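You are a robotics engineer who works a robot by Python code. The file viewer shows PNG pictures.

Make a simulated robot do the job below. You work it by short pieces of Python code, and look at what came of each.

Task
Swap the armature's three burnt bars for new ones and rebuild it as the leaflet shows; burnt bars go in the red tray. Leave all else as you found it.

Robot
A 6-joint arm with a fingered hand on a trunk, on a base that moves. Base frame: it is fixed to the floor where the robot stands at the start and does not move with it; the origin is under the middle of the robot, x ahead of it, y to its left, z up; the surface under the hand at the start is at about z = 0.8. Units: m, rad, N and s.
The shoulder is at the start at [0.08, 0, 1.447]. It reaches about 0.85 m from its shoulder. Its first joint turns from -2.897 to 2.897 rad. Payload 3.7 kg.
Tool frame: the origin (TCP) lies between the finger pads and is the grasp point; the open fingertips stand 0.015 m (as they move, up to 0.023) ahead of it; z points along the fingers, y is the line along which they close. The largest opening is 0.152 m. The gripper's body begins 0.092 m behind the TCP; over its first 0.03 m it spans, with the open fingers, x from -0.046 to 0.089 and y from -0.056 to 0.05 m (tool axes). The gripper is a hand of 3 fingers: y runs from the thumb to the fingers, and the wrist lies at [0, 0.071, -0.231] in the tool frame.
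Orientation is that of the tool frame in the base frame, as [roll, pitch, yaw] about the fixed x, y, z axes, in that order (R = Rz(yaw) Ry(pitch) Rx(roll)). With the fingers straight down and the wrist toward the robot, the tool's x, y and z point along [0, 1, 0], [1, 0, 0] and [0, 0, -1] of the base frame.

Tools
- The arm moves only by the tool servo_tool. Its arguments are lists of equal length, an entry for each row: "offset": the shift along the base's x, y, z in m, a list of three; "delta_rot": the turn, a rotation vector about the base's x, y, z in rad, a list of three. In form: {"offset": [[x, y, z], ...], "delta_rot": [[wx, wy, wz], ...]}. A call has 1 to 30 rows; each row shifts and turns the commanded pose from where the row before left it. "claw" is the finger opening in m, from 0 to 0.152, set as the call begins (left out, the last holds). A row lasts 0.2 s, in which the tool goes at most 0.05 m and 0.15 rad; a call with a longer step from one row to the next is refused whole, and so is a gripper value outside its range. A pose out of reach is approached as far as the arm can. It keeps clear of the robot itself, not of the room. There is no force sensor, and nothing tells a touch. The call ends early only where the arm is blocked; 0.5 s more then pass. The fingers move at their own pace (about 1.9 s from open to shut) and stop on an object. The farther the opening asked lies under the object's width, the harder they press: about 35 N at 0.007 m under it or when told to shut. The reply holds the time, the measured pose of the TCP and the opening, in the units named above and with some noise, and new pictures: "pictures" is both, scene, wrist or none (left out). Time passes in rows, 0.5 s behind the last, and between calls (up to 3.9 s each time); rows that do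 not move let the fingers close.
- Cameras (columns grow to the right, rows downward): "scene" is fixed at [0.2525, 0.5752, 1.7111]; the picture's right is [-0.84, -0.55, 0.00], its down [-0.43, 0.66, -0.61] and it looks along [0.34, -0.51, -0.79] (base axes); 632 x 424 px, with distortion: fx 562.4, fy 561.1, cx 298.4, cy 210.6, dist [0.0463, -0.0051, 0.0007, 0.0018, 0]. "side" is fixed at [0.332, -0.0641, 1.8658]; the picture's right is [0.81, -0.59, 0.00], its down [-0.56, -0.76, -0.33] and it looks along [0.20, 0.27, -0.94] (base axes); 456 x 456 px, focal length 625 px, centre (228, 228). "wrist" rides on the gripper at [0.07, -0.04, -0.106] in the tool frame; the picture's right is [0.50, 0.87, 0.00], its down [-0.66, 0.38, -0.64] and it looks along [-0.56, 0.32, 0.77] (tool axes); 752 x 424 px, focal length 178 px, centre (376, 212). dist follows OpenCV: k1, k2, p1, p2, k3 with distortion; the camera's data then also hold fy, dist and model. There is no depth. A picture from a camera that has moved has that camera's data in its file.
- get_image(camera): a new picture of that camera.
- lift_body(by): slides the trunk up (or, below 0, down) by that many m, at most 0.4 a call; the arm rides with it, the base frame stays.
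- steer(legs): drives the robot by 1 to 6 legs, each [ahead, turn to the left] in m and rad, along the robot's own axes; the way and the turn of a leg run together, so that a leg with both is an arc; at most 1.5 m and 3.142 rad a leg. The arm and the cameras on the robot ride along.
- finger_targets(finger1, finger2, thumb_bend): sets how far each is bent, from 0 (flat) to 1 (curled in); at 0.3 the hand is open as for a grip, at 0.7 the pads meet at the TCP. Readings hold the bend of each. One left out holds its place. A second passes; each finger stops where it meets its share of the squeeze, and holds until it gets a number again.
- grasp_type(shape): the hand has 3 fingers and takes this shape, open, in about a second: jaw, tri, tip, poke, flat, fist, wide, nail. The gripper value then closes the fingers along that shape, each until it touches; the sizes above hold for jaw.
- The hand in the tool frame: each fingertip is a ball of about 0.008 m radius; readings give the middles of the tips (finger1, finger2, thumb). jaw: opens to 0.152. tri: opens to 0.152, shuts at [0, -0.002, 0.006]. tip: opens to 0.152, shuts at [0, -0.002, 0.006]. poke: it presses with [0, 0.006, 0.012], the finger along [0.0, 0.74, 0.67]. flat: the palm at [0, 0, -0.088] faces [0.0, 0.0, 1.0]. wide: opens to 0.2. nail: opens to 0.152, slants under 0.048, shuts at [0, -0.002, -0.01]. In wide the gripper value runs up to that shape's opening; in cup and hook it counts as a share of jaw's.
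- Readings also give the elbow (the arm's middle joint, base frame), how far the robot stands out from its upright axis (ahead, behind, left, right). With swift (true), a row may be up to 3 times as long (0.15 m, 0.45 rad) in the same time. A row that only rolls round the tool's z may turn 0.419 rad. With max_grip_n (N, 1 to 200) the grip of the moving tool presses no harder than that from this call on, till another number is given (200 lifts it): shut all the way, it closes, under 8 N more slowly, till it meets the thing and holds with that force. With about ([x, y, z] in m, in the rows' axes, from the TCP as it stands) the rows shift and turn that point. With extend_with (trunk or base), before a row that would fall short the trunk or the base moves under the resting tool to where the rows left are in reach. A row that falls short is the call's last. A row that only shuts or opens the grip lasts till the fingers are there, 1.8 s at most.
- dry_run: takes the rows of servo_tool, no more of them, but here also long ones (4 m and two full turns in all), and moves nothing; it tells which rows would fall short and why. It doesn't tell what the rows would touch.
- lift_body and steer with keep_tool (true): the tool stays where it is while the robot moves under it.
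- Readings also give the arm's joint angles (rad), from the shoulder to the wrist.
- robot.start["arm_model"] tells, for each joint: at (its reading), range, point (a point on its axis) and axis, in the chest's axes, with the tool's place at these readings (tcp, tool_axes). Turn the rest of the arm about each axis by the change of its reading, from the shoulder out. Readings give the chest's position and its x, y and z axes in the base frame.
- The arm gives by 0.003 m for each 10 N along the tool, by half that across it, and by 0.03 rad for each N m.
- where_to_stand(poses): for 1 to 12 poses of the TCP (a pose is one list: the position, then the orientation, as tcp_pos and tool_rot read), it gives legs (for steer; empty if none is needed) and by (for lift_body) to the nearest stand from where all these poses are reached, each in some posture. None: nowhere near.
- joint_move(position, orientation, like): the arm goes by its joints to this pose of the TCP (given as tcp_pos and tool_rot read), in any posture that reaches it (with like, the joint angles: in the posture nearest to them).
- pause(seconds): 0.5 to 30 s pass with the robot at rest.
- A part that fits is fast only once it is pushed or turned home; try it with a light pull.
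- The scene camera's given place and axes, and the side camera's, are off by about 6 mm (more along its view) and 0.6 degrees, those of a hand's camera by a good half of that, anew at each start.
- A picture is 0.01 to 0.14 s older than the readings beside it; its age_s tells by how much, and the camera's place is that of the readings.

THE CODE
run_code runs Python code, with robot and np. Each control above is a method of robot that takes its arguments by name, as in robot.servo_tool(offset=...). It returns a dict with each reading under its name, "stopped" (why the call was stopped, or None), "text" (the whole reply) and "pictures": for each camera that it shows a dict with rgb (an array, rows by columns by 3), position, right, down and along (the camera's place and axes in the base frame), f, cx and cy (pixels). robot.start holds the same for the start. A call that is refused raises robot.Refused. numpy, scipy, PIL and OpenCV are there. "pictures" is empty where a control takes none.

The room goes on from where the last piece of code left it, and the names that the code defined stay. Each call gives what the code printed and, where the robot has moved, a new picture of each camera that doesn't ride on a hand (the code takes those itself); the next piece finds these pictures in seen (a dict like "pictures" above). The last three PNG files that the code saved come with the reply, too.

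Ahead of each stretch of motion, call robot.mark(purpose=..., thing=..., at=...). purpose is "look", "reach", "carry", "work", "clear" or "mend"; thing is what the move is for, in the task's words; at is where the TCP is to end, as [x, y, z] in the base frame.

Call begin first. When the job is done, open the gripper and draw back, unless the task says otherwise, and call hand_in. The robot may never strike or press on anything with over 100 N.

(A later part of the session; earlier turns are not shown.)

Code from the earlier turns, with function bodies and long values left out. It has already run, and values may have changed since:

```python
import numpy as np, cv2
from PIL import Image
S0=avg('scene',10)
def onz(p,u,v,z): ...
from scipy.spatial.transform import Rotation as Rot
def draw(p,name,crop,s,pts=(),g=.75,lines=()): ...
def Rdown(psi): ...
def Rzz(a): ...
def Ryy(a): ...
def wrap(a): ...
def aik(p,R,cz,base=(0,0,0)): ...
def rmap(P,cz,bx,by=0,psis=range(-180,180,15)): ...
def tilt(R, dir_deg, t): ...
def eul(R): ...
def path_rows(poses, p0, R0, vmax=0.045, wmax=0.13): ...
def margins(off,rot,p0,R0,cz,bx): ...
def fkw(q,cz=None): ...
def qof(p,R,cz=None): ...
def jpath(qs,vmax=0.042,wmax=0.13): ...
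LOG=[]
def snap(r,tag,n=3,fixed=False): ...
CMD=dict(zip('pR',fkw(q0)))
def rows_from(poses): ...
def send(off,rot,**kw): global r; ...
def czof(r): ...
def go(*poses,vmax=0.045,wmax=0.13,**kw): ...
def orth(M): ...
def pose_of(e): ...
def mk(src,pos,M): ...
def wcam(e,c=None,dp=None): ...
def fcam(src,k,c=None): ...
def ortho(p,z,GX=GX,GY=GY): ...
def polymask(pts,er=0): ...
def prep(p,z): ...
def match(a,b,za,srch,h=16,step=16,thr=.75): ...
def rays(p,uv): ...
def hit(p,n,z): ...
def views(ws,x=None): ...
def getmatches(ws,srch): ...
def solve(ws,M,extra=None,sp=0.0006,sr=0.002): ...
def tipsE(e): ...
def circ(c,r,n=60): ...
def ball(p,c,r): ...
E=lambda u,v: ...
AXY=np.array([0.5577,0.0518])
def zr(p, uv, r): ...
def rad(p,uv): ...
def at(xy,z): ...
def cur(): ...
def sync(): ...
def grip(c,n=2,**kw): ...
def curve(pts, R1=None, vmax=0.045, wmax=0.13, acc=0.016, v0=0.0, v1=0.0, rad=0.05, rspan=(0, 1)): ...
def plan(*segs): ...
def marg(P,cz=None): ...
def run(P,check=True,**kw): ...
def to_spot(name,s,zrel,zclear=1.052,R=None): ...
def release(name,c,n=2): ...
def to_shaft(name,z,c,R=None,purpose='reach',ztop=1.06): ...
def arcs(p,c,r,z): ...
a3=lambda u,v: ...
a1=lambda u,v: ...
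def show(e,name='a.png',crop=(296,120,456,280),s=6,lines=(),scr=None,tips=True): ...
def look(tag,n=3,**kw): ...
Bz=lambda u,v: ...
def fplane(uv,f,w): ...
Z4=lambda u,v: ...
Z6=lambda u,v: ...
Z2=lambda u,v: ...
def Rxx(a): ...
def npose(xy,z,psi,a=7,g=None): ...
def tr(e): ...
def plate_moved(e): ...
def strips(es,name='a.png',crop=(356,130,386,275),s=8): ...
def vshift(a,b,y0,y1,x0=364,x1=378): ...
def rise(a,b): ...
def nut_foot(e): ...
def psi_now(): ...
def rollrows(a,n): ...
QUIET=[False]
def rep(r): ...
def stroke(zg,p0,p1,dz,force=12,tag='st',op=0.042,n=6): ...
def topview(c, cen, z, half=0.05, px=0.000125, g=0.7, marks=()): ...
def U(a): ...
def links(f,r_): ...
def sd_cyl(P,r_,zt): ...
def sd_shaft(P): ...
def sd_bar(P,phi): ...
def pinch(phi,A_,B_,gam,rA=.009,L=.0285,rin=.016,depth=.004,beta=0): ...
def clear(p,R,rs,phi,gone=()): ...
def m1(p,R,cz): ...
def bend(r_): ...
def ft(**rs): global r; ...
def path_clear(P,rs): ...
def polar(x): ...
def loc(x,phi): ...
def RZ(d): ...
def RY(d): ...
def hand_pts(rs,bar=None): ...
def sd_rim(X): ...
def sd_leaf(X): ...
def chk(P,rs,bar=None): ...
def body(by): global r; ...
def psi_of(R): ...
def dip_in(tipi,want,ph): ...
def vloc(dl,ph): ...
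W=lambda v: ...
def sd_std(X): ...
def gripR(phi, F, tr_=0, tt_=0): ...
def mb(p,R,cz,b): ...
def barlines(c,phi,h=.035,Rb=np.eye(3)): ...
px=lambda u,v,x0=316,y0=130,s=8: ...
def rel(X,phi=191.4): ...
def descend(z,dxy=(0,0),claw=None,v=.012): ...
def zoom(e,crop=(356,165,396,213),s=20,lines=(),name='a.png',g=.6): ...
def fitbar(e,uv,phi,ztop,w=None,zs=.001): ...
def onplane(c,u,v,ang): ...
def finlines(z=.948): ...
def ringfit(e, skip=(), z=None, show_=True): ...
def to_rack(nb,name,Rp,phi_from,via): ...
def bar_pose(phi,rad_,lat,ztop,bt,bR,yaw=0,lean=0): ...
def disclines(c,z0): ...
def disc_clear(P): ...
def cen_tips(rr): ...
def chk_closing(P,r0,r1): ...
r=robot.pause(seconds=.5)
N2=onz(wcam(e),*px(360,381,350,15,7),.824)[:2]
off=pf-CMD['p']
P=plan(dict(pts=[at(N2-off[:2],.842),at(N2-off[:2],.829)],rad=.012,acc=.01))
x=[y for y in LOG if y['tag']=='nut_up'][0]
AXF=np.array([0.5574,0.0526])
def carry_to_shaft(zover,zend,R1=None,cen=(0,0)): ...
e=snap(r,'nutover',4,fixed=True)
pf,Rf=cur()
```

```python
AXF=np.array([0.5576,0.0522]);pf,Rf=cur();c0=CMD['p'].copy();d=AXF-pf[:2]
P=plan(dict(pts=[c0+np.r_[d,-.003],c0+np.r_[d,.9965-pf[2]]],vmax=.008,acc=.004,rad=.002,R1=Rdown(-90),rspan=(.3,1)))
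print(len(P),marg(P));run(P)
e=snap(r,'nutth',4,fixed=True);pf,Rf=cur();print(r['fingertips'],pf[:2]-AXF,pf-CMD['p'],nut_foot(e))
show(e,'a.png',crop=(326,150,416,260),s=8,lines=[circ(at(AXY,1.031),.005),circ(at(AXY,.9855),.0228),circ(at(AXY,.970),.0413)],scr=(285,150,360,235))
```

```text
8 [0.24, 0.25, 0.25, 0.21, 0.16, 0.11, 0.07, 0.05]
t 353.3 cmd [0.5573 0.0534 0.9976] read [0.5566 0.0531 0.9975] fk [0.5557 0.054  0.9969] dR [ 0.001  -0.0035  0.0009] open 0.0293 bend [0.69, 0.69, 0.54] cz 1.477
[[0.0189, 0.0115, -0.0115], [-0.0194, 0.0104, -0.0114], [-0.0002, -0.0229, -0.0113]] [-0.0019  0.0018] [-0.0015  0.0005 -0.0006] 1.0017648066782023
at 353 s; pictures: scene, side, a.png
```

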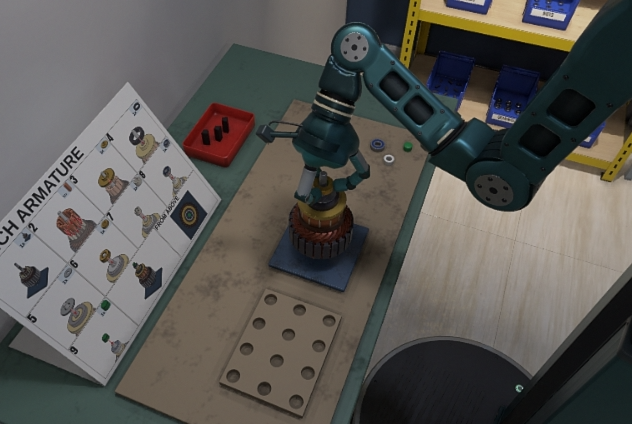

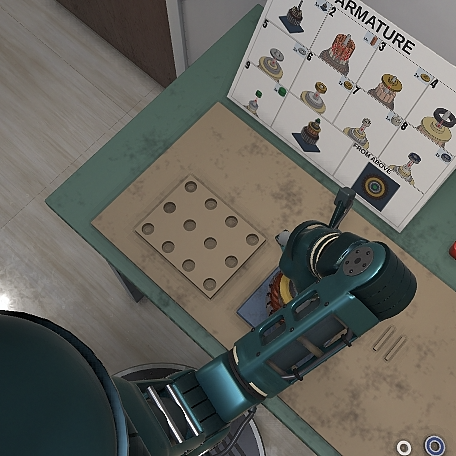

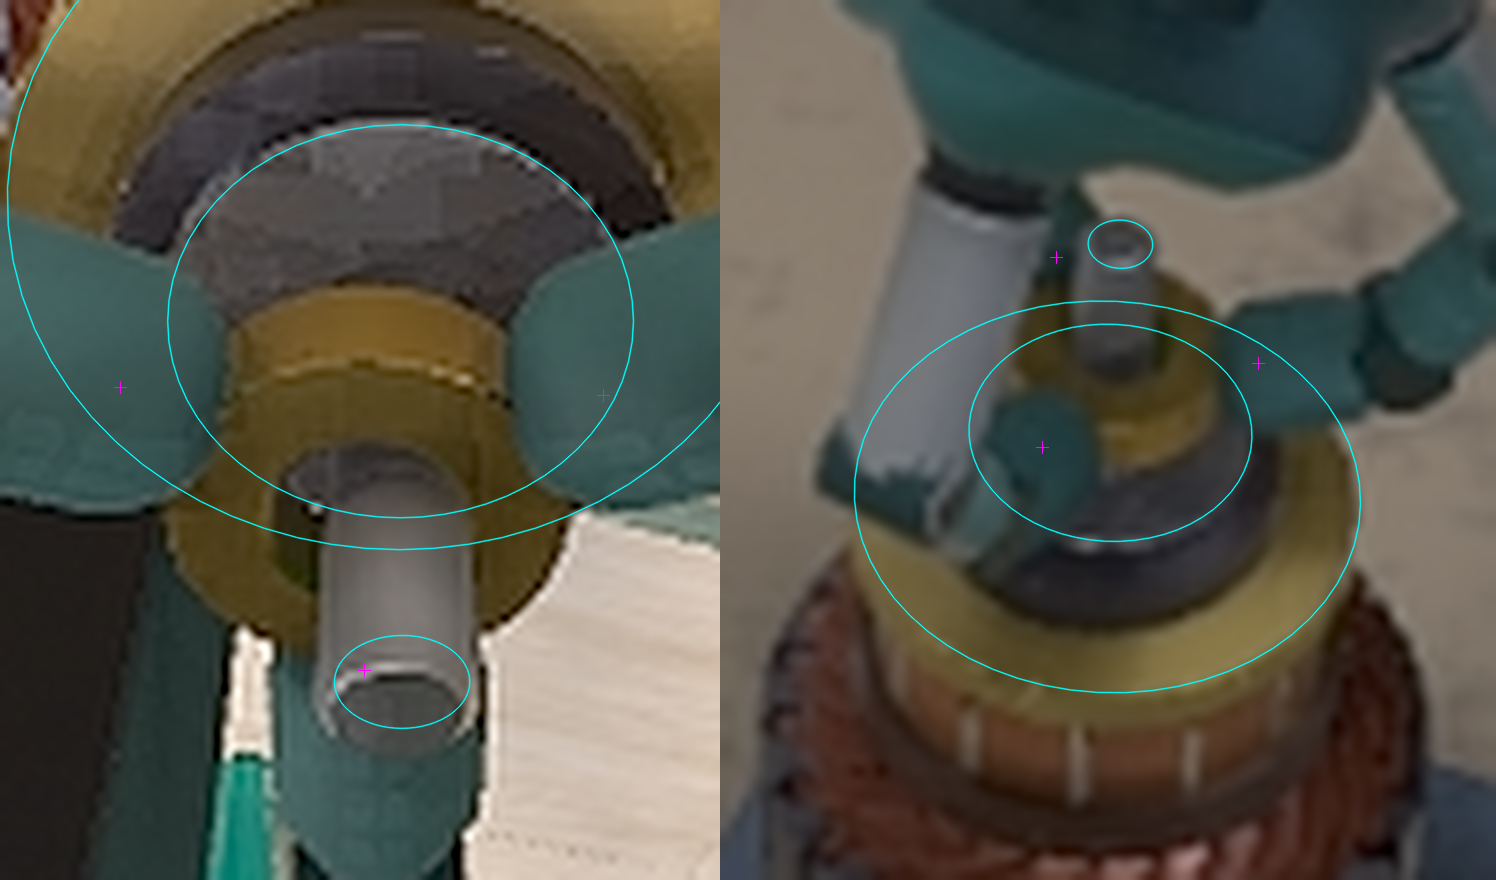

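```python
send([[.0016,-.0019,-.002],[0,0,-.002],[0,0,-.002],[0,0,-.0015]],[[0,0,0]]*4)
e=snap(r,'nutth2',4,fixed=True);pf,Rf=cur();print(r['fingertips'],pf[:2]-AXF,pf-CMD['p'],nut_foot(e))
show(e,'a.png',crop=(326,150,416,260),s=8,lines=[circ(at(AXY,.9855),.0228),circ(at(AXY,.970),.0413)],scr=(285,150,360,235))
```

```text
t 354.6 cmd [0.5589 0.0515 0.9901] read [0.5586 0.051  0.9892] fk [0.5584 0.052  0.9891] dR [ 0.0001 -0.0037 -0.0019] open 0.0297 bend [0.69, 0.69, 0.54] cz 1.477
[[0.0189, 0.0115, -0.0115], [-0.0194, 0.0104, -0.0114], [-0.0002, -0.0229, -0.0113]] [ 0.0008 -0.0002] [-0.0004  0.0005 -0.001 ] 0.9931830506551823
at 355 s; pictures: scene, side, a.png
```

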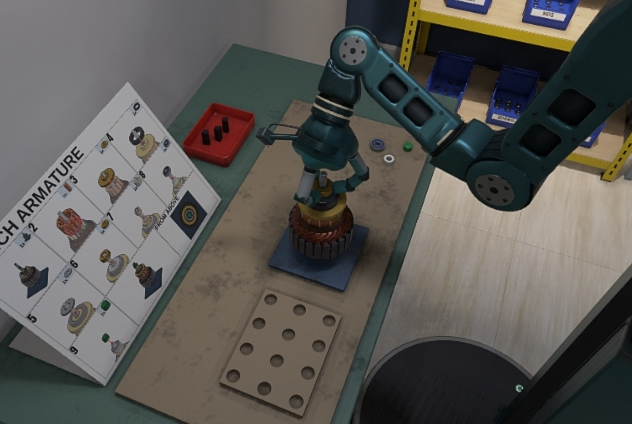

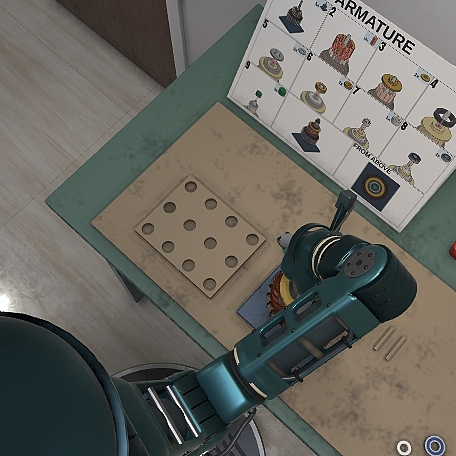

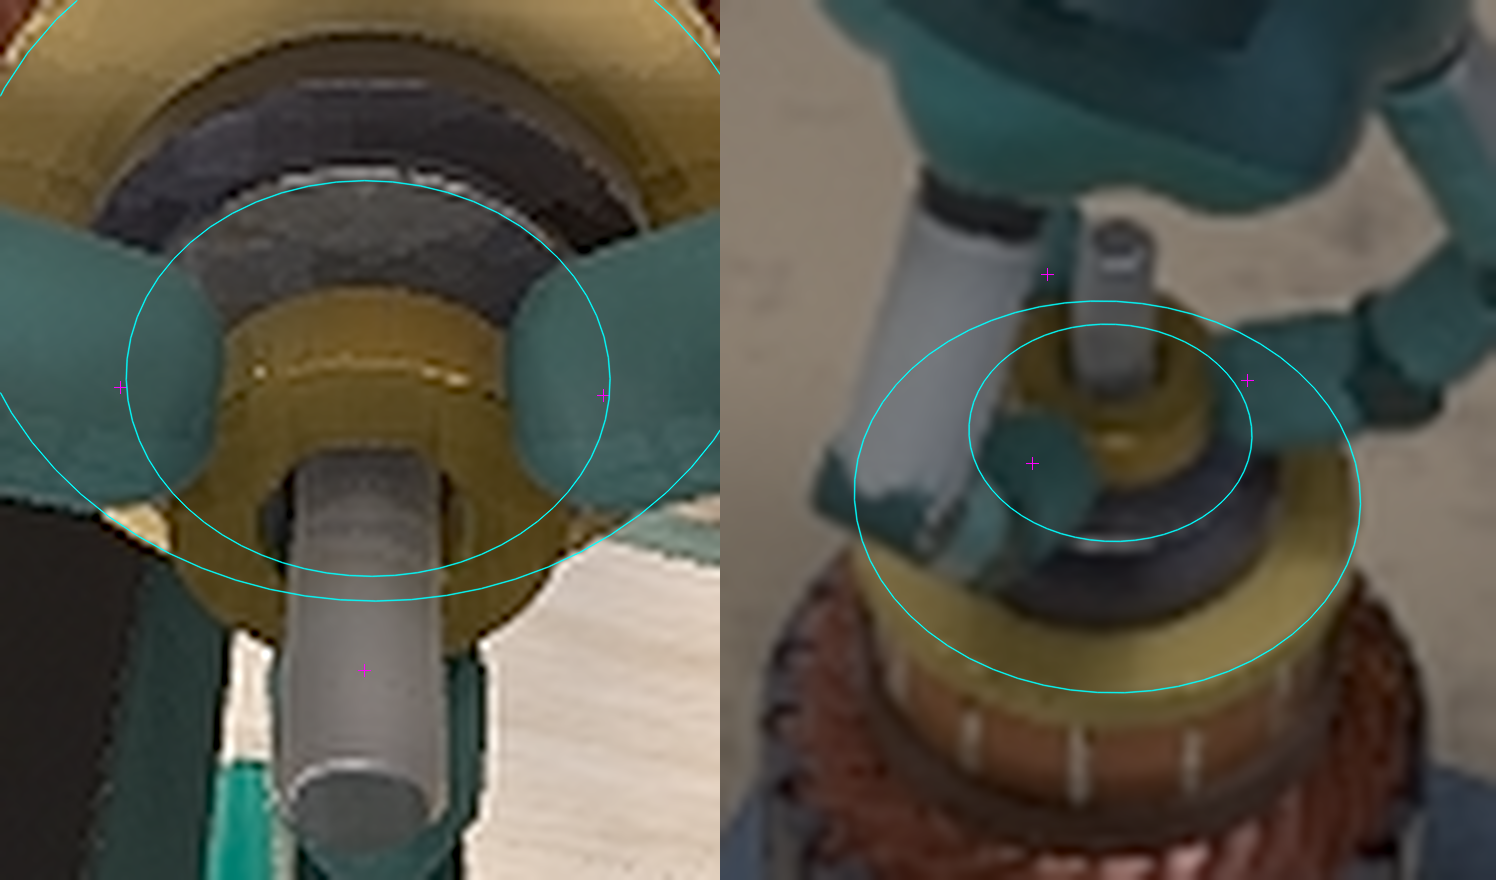

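```python
robot.mark(purpose='work',thing='knurled brass nut, screwed on',at=[float(AXF[0]),float(AXF[1]),.982])
send([[0,0,-.0015],[0,0,-.0015]],[[0,0,0]]*2)
e0=snap(r,'on0',3);pf,Rf=cur();print('pressed',r['fingertips'],pf,pf-CMD['p'],round(nut_foot(e0),4))
o,w=rollrows(-162-psi_now(),6);send(o,w);ON=[72]
e=snap(r,'on1',3,fixed=True);pf,Rf=cur();print('turned',r['fingertips'],pf,pf-CMD['p'],round(nut_foot(e),4))
Image.fromarray(np.hstack([zoom(y,(336,160,406,245),s=11,name=None) for y in(e0,e)])).save('a.png')
```

```text
t 355.5 cmd [0.5589 0.0515 0.9871] read [0.5595 0.0526 0.9881] fk [0.558  0.0527 0.9875] dR [ 0.0014 -0.0026 -0.0011] open 0.0307 bend [0.7, 0.69, 0.54] cz 1.477
pressed [[0.0189, 0.0115, -0.0115], [-0.019, 0.011, -0.0119], [-0.0002, -0.0229, -0.0113]] [0.558  0.0527 0.9875] [-0.0009  0.0011  0.0005] 0.9929
t 357.2 cmd [0.5589 0.0515 0.9871] read [0.5588 0.0512 0.9888] fk [0.558  0.0525 0.9877] dR [0.0053 0.0006 0.0042] open 0.0306 bend [0.7, 0.69, 0.53] cz 1.477
turned [[0.0189, 0.0115, -0.0115], [-0.0184, 0.0111, -0.0112], [-0.0002, -0.0229, -0.0113]] [0.558  0.0525 0.9877] [-0.0009  0.001   0.0006] 0.9911
at 357 s; pictures: scene, side, a.png
```

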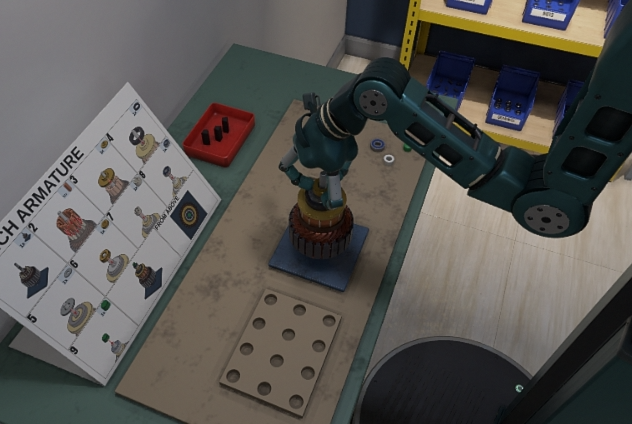

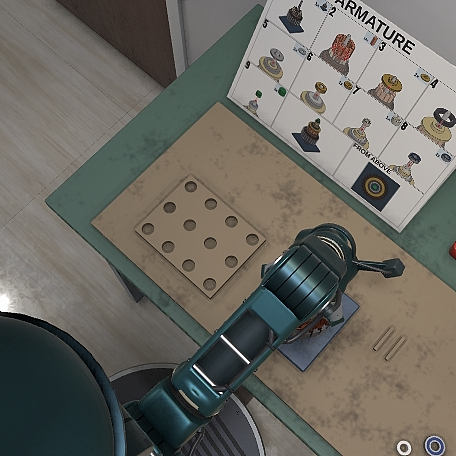

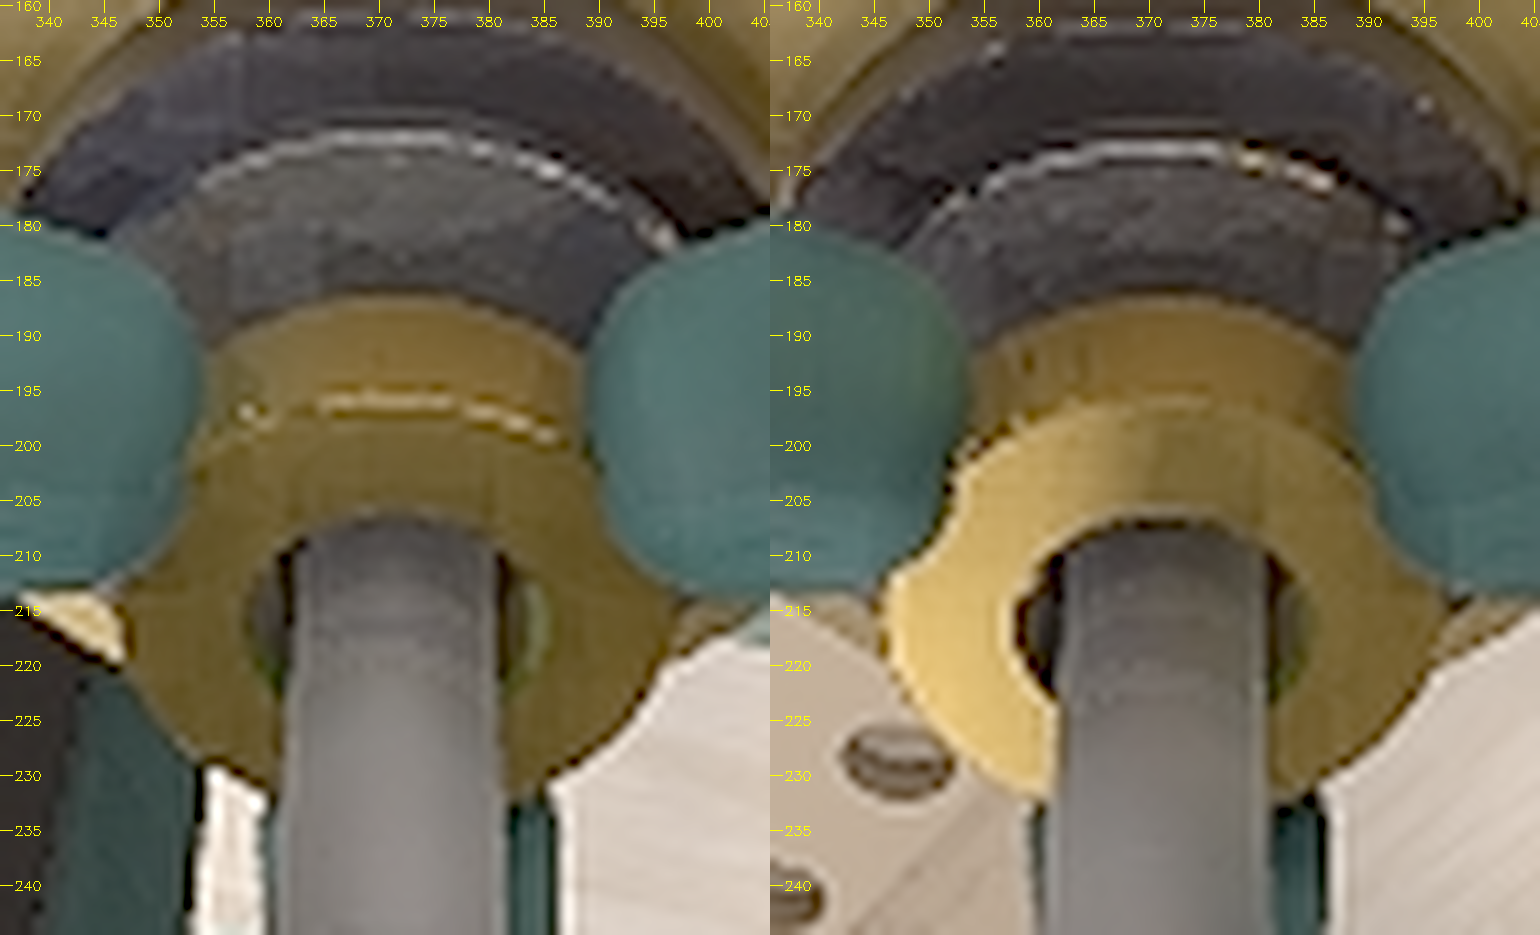

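```python
def stroke2(zg,dz=-.0012,force=10,p0=-88,p1=-162,op=.040,xy=(0.5587,0.0516),n=5):
    QUIET[0]=True
    o,w=rollrows(p0-psi_now(),4)
    d=at(xy,zg)-CMD['p']
    send([(d*.5).tolist(),(d*.5).tolist()]+o,[[0,0,0]]*2+w,claw=op)
    if r['stopped']: QUIET[0]=False;return None
    e0=snap(r,'ona',3);z0=cur()[0][2];op0=r['opening']
    o,w=rollrows(p1-p0,n);o=[[0,0,dz*.6]]+[[0,0,dz*.4/(n-1)]]*(n-1)
    send([[0,0,0]]+o,[[0,0,0]]+w,claw=0.0,max_grip_n=force);ON.append(p0-p1)
    e1=snap(r,'onb',3,fixed=True);QUIET[0]=False
    p_,R_=cur()
    print(len(ON),'total',sum(ON),'t',r['clock'],'z0',round(z0,4),'op',op0,'fk',p_,'lag',round(CMD['p'][2]-p_[2],4),'dRz',round(Rot.from_matrix(R_@CMD['R'].T).as_rotvec()[2],4),'open',r['opening'],'foot',round(nut_foot(e0),4),round(nut_foot(e1),4),np.round(np.array(r['fingertips'])[:,2]*1e3,1),r['stopped'])
    return e0,e1
ee=[stroke2(z) for z in(.9883,.9880,.9877)]
Image.fromarray(np.hstack([zoom(y,(346,165,396,235),s=9,name=None) for y in(ee[0][0],ee[0][1],ee[2][0],ee[2][1])])).save('a.png')
```

```text
2 total 146 t 361.6 z0 0.9868 op 0.0387 fk [0.5572 0.0521 0.9852] lag 0.0019 dRz -0.002 open 0.0299 foot 0.9936 0.9907 [-11.  -10.6 -10.2] None
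3 total 220 t 366.4 z0 0.9856 op 0.04 fk [0.5578 0.052  0.9851] lag 0.0017 dRz -0.0059 open 0.0292 foot 0.9932 0.9906 [ -9.8 -10.3 -11.6] None
4 total 294 t 371.2 z0 0.986 op 0.0398 fk [0.5567 0.0519 0.984 ] lag 0.0025 dRz -0.0024 open 0.0293 foot 0.9931 0.9899 [-11.  -10.5 -11. ] None
at 371 s; pictures: scene, side, a.png
```

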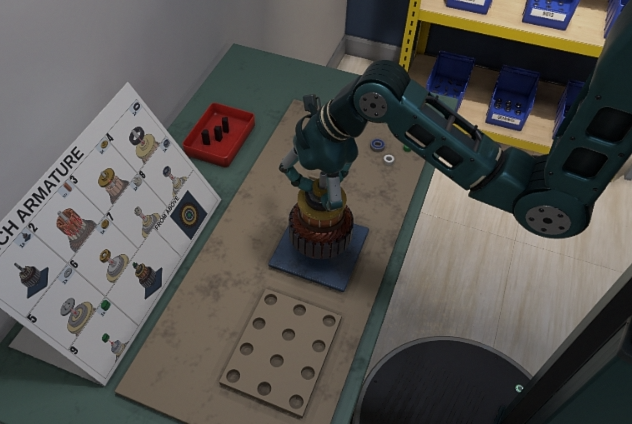

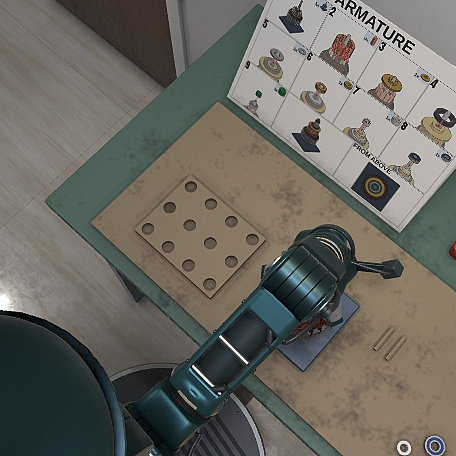

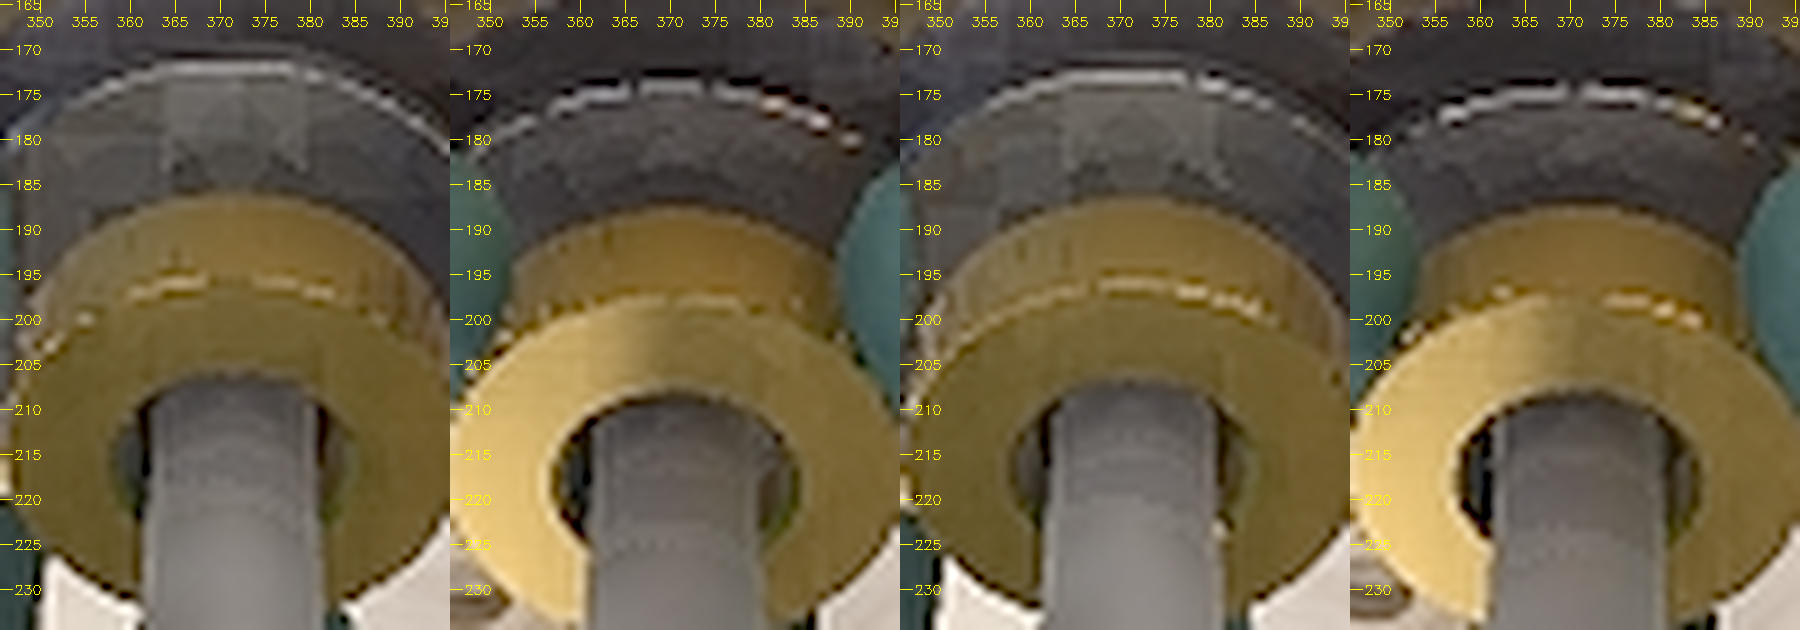

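```python
ee=[]
for z in np.linspace(.9878,.9864,7):
    x=stroke2(z,dz=-.0008);ee.append(x)
    if x is None or r['stopped']: break
Image.fromarray(np.hstack([zoom(y,(346,165,396,235),s=9,name=None) for y in(ee[0][0],ee[0][1],ee[-1][0],ee[-1][1])])).save('a.png')
```

```text
5 total 368 t 376.6 z0 0.9852 op 0.0392 fk [0.5566 0.0514 0.9842] lag 0.0028 dRz -0.0035 open 0.03 foot 0.9924 0.9896 [-10.7 -11.5 -10.8] None
6 total 442 t 381.4 z0 0.9858 op 0.0392 fk [0.5571 0.0523 0.9841] lag 0.0027 dRz -0.0011 open 0.0296 foot 0.9923 0.9895 [-10.9  -9.6 -11.4] None
7 total 516 t 386.0 z0 0.9854 op 0.0392 fk [0.5566 0.0519 0.9839] lag 0.0027 dRz -0.0045 open 0.0295 foot 0.9925 0.9896 [-10.4 -10.4  -9.9] None
8 total 590 t 390.6 z0 0.9852 op 0.0394 fk [0.5578 0.0519 0.9839] lag 0.0024 dRz -0.0018 open 0.0294 foot 0.9919 0.9886 [ -9.8 -10.5 -10.7] None
9 total 664 t 395.0 z0 0.9848 op 0.0389 fk [0.5563 0.0515 0.9836] lag 0.0025 dRz -0.0002 open 0.0298 foot 0.991 0.9885 [-11.7 -11.1  -9.3] None
10 total 738 t 399.8 z0 0.9842 op 0.0392 fk [0.557  0.051  0.9833] lag 0.0025 dRz 0.0024 open 0.03 foot 0.9908 0.9885 [-10.8 -10.2 -10.9] None
11 total 812 t 404.1 z0 0.9844 op 0.0393 fk [0.5571 0.0515 0.9827] lag 0.0029 dRz -0.0053 open 0.0295 foot 0.9911 0.988 [-10.8 -11.5  -9.8] None
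at 404 s; pictures: scene, side, a.png
```

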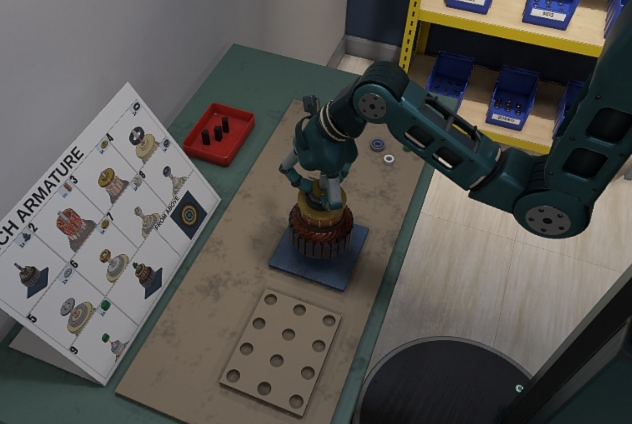

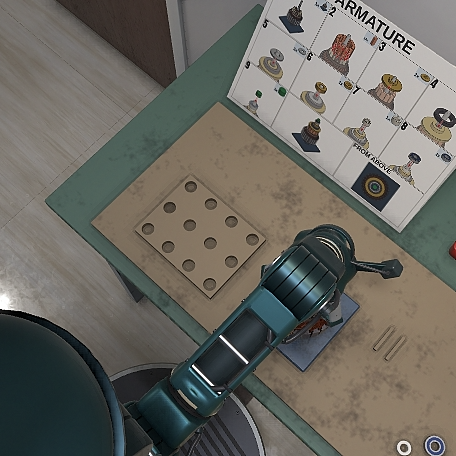

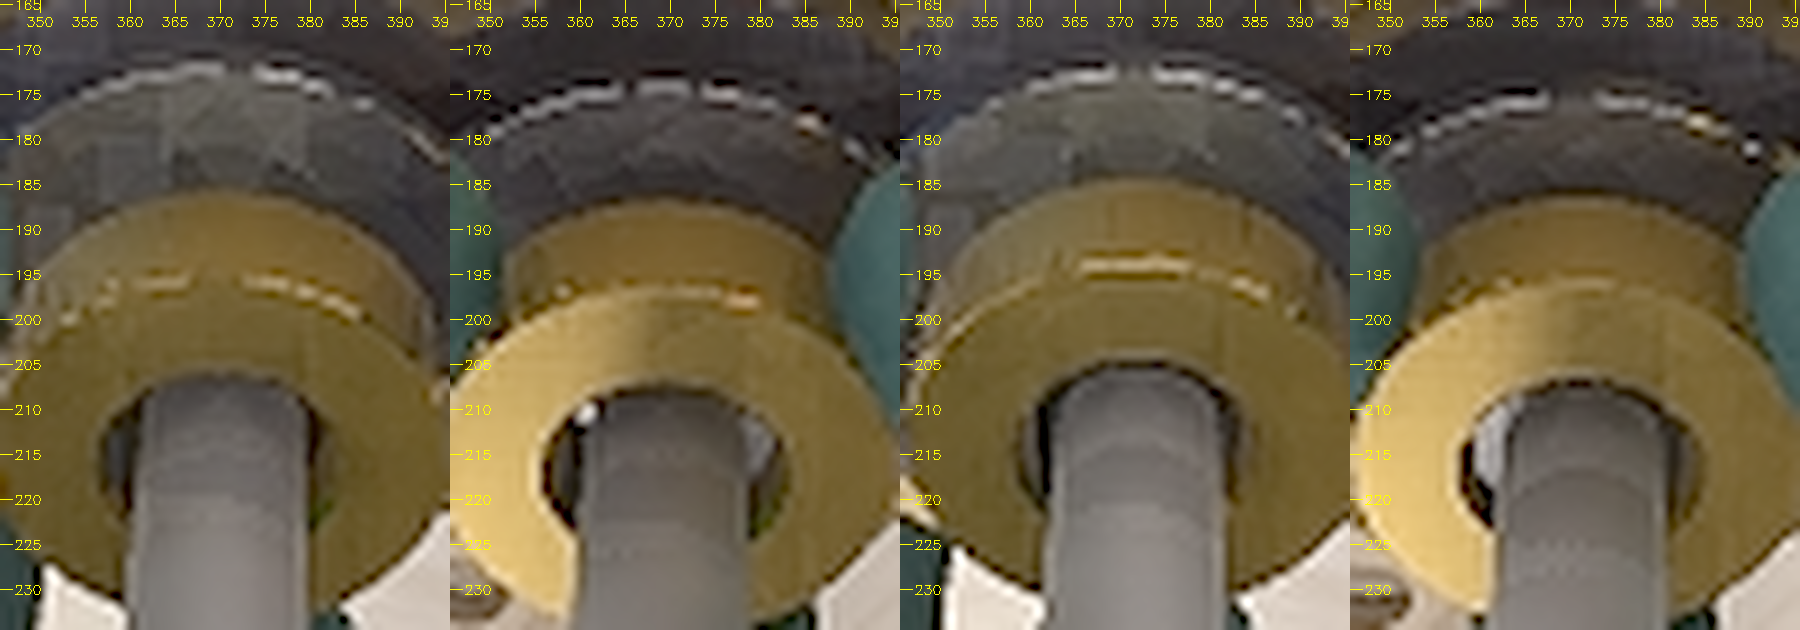

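```python
ee=[]
for z in np.linspace(.9863,.9855,7):
    x=stroke2(z,dz=-.0005);ee.append(x)
    if x is None or r['stopped']: break
    print('   plate',plate_moved(x[1]))
Image.fromarray(np.hstack([zoom(y,(346,165,396,235),s=9,name=None) for y in(ee[0][0],ee[0][1],ee[-1][0],ee[-1][1])])).save('a.png')
```

```text
12 total 886 t 409.6 z0 0.9837 op 0.0396 fk [0.5579 0.0513 0.9827] lag 0.0031 dRz -0.005 open 0.0304 foot 0.9904 0.9875 [-11.1 -10.7 -11.2] None
   plate (-0.03, -0.22)
13 total 960 t 414.6 z0 0.9833 op 0.0391 fk [0.5575 0.0517 0.982 ] lag 0.0036 dRz -0.0004 open 0.0295 foot 0.9905 0.9878 [-10.4 -10.3 -10.6] None
   plate (-0.04, -0.28)
14 total 1034 t 419.1 z0 0.9828 op 0.0383 fk [0.5574 0.0525 0.982 ] lag 0.0035 dRz -0.0003 open 0.0287 foot 0.9892 0.9863 [-10.3 -10.3  -9.8] None
   plate (-0.11, -0.35)
15 total 1108 t 424.0 z0 0.9832 op 0.0397 fk [0.5582 0.0522 0.9822] lag 0.0032 dRz -0.0006 open 0.0299 foot 0.9898 0.9857 [-10.1  -9.7 -11.4] None
   plate (-0.01, -0.29)
16 total 1182 t 428.9 z0 0.9827 op 0.0394 fk [0.5576 0.0523 0.9821] lag 0.0031 dRz -0.0011 open 0.0287 foot 0.9909 0.9858 [-10.2 -10.4 -10.1] None
   plate (-0.08, -0.27)
17 total 1256 t 437.9 z0 0.9817 op 0.0395 fk [0.5569 0.0522 0.9807] lag 0.0044 dRz 0.0008 open 0.0349 foot 0.9884 0.9852 [ -9.8  -9.9 -11.9] None
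   plate (-0.09, -0.08)
18 total 1330 t 442.1 z0 0.9824 op 0.0397 fk [0.5574 0.0526 0.9815] lag 0.0035 dRz -0.0033 open 0.0311 foot 0.988 0.9854 [-11.8 -11.5 -11.4] None
   plate (0.04, -0.21)
at 442 s; pictures: scene, side, a.png
```

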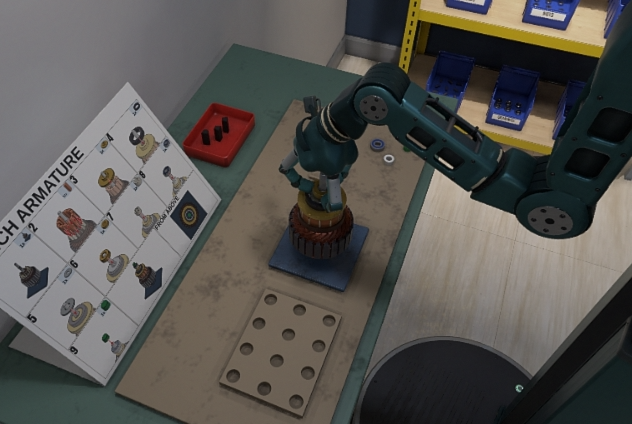

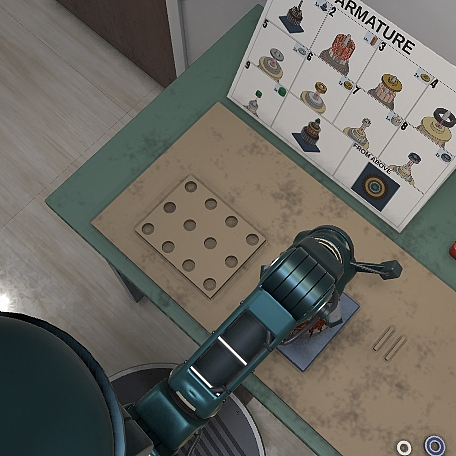

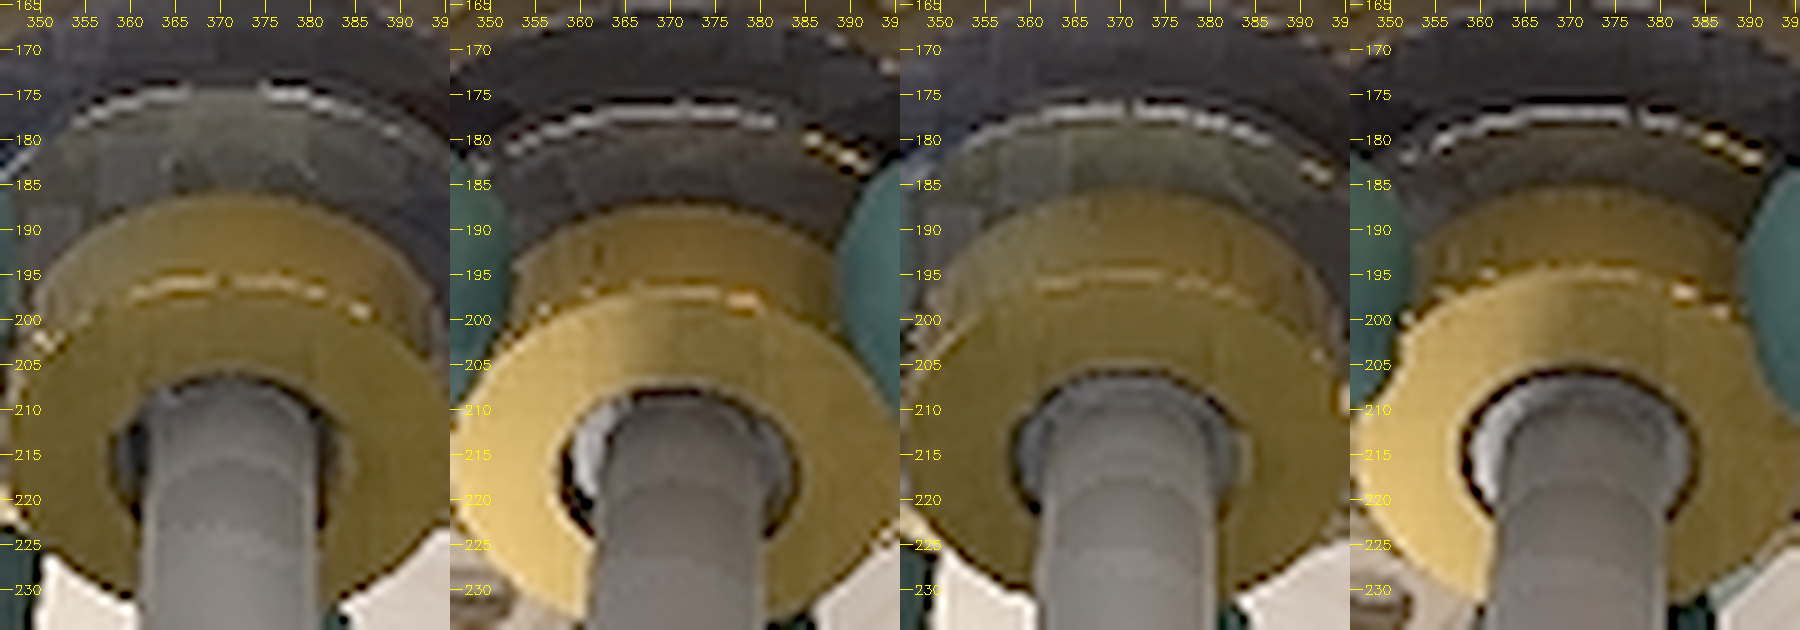

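```python
def side_rot(e):
    # turn of the base plate from its straight edge in the scene picture
    a=S0['f32'][250:295,265:372].mean(2);b=e['s']['f32'][250:295,265:372].mean(2)
    a=(a/np.median(a)).astype(np.float32);b=(b/np.median(b)).astype(np.float32);M=np.eye(2,3,dtype=np.float32)
    try: _,M=cv2.findTransformECC(a,b,M,cv2.MOTION_EUCLIDEAN,(3,60,1e-5),None,3)
    except Exception: return None
    return round(float(np.degrees(np.arctan2(M[1,0],M[0,0]))),2),np.round(M[:,2],2)
ee=[]
for z in (.9865,.9865):
    x=stroke2(z,dz=-.0005);ee.append(x)
    print('   plate',side_rot(x[1]),x[1]['r']['fingertips'])
    if abs(Rot.from_matrix(cur()[1]@CMD['R'].T).as_rotvec()[2])>.007 or abs(side_rot(x[1])[0])>1.5: break
s0=[y for y in LOG if y['tag']=='sta'][0];s1=[y for y in LOG if y['tag']=='stb'][0]
Image.fromarray(np.hstack([zoom(y,(346,165,396,235),s=9,name=None) for y in(s1,s0,ee[-1][0],ee[-1][1])])).save('a.png')
```

```text
19 total 1404 t 446.6 z0 0.9827 op 0.0392 fk [0.5579 0.0514 0.9821] lag 0.0039 dRz -0.0029 open 0.0309 foot 0.9963 0.9847 [-11.  -11.5  -9.7] None
   plate (0.78, array([3.  , 0.23], dtype=float32)) [[0.0191, 0.0106, -0.011], [-0.0201, 0.0117, -0.0115], [0.0, -0.0243, -0.0097]]
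20 total 1478 t 451.0 z0 0.9821 op 0.0393 fk [0.5574 0.0518 0.9811] lag 0.0049 dRz -0.0032 open 0.0299 foot 0.9872 0.9852 [-10.4 -10.8 -10.1] None
   plate (0.74, array([2.63, 0.13], dtype=float32)) [[0.0187, 0.0112, -0.0104], [-0.019, 0.0122, -0.0108], [-0.0003, -0.0232, -0.0101]]
at 451 s; pictures: scene, side, a.png
```

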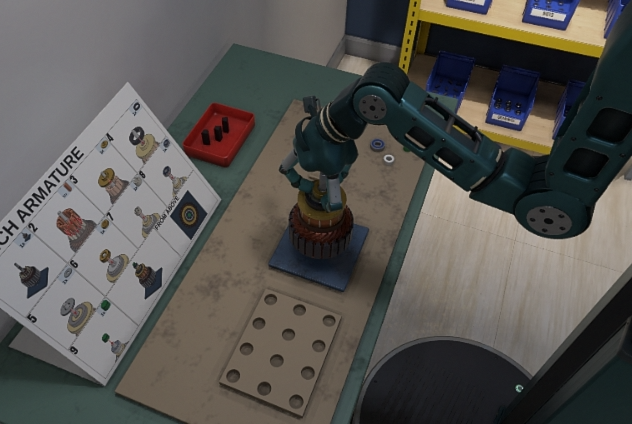

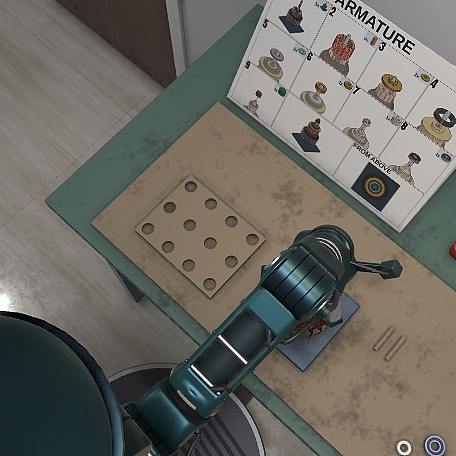

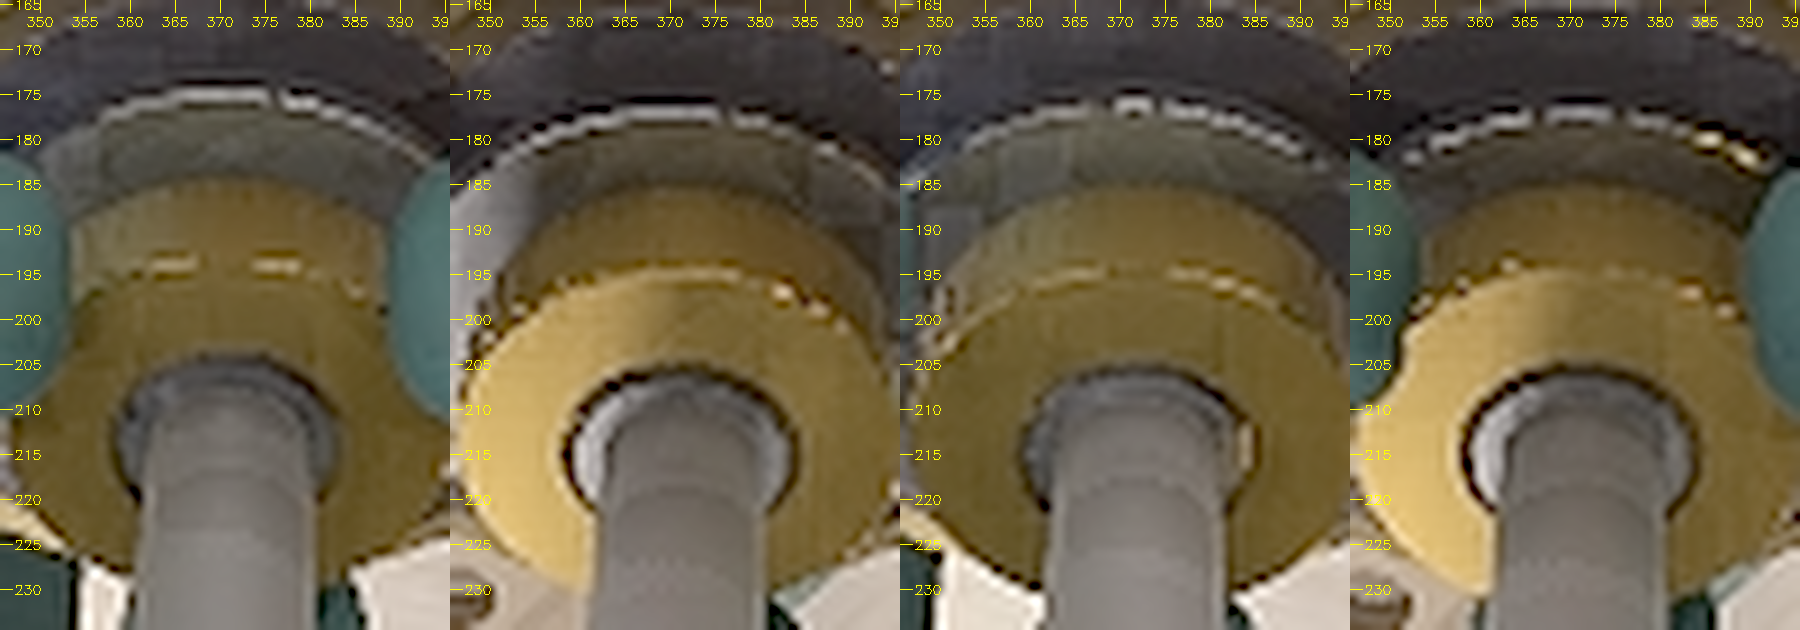

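```python
x=stroke2(.9876,dz=-.0003,force=12,n=6)
print(x[1]['r']['fingertips'],Rot.from_matrix(cur()[1]@CMD['R'].T).as_rotvec(),x[1]['r']['joint angles'],ee[-1][1]['r']['joint angles'])
def plate_view(es_,name='b.png'):
    Image.fromarray(np.hstack([draw(fcam(y['s'],'s'),None,(262,215,376,298),7.8,[],g=.6) for y in es_])).save(name)
plate_view([[y for y in LOG if y['tag']=='on1'][0],x[1]])
Image.fromarray(np.hstack([zoom(y,(346,165,396,235),s=9,name=None) for y in(ee[-1][0],ee[-1][1],x[0],x[1])])).save('a.png')
```

```text
21 total 1552 t 456.3 z0 0.983 op 0.0395 fk [0.5576 0.0523 0.983 ] lag 0.0043 dRz 0.0019 open 0.0312 foot 0.9893 0.9849 [-10.4 -11.  -11.3] None
[[0.0185, 0.011, -0.0104], [-0.0186, 0.0106, -0.011], [-0.0002, -0.0239, -0.0113]] [ 0.0032 -0.0015  0.0019] [-0.117, -0.101, 0.0, 2.11, 0.134, -1.321, 2.957] [-0.12, -0.103, 0.0, 2.105, 0.126, -1.314, 2.962]
at 456 s; pictures: scene, side, b.png, a.png
```

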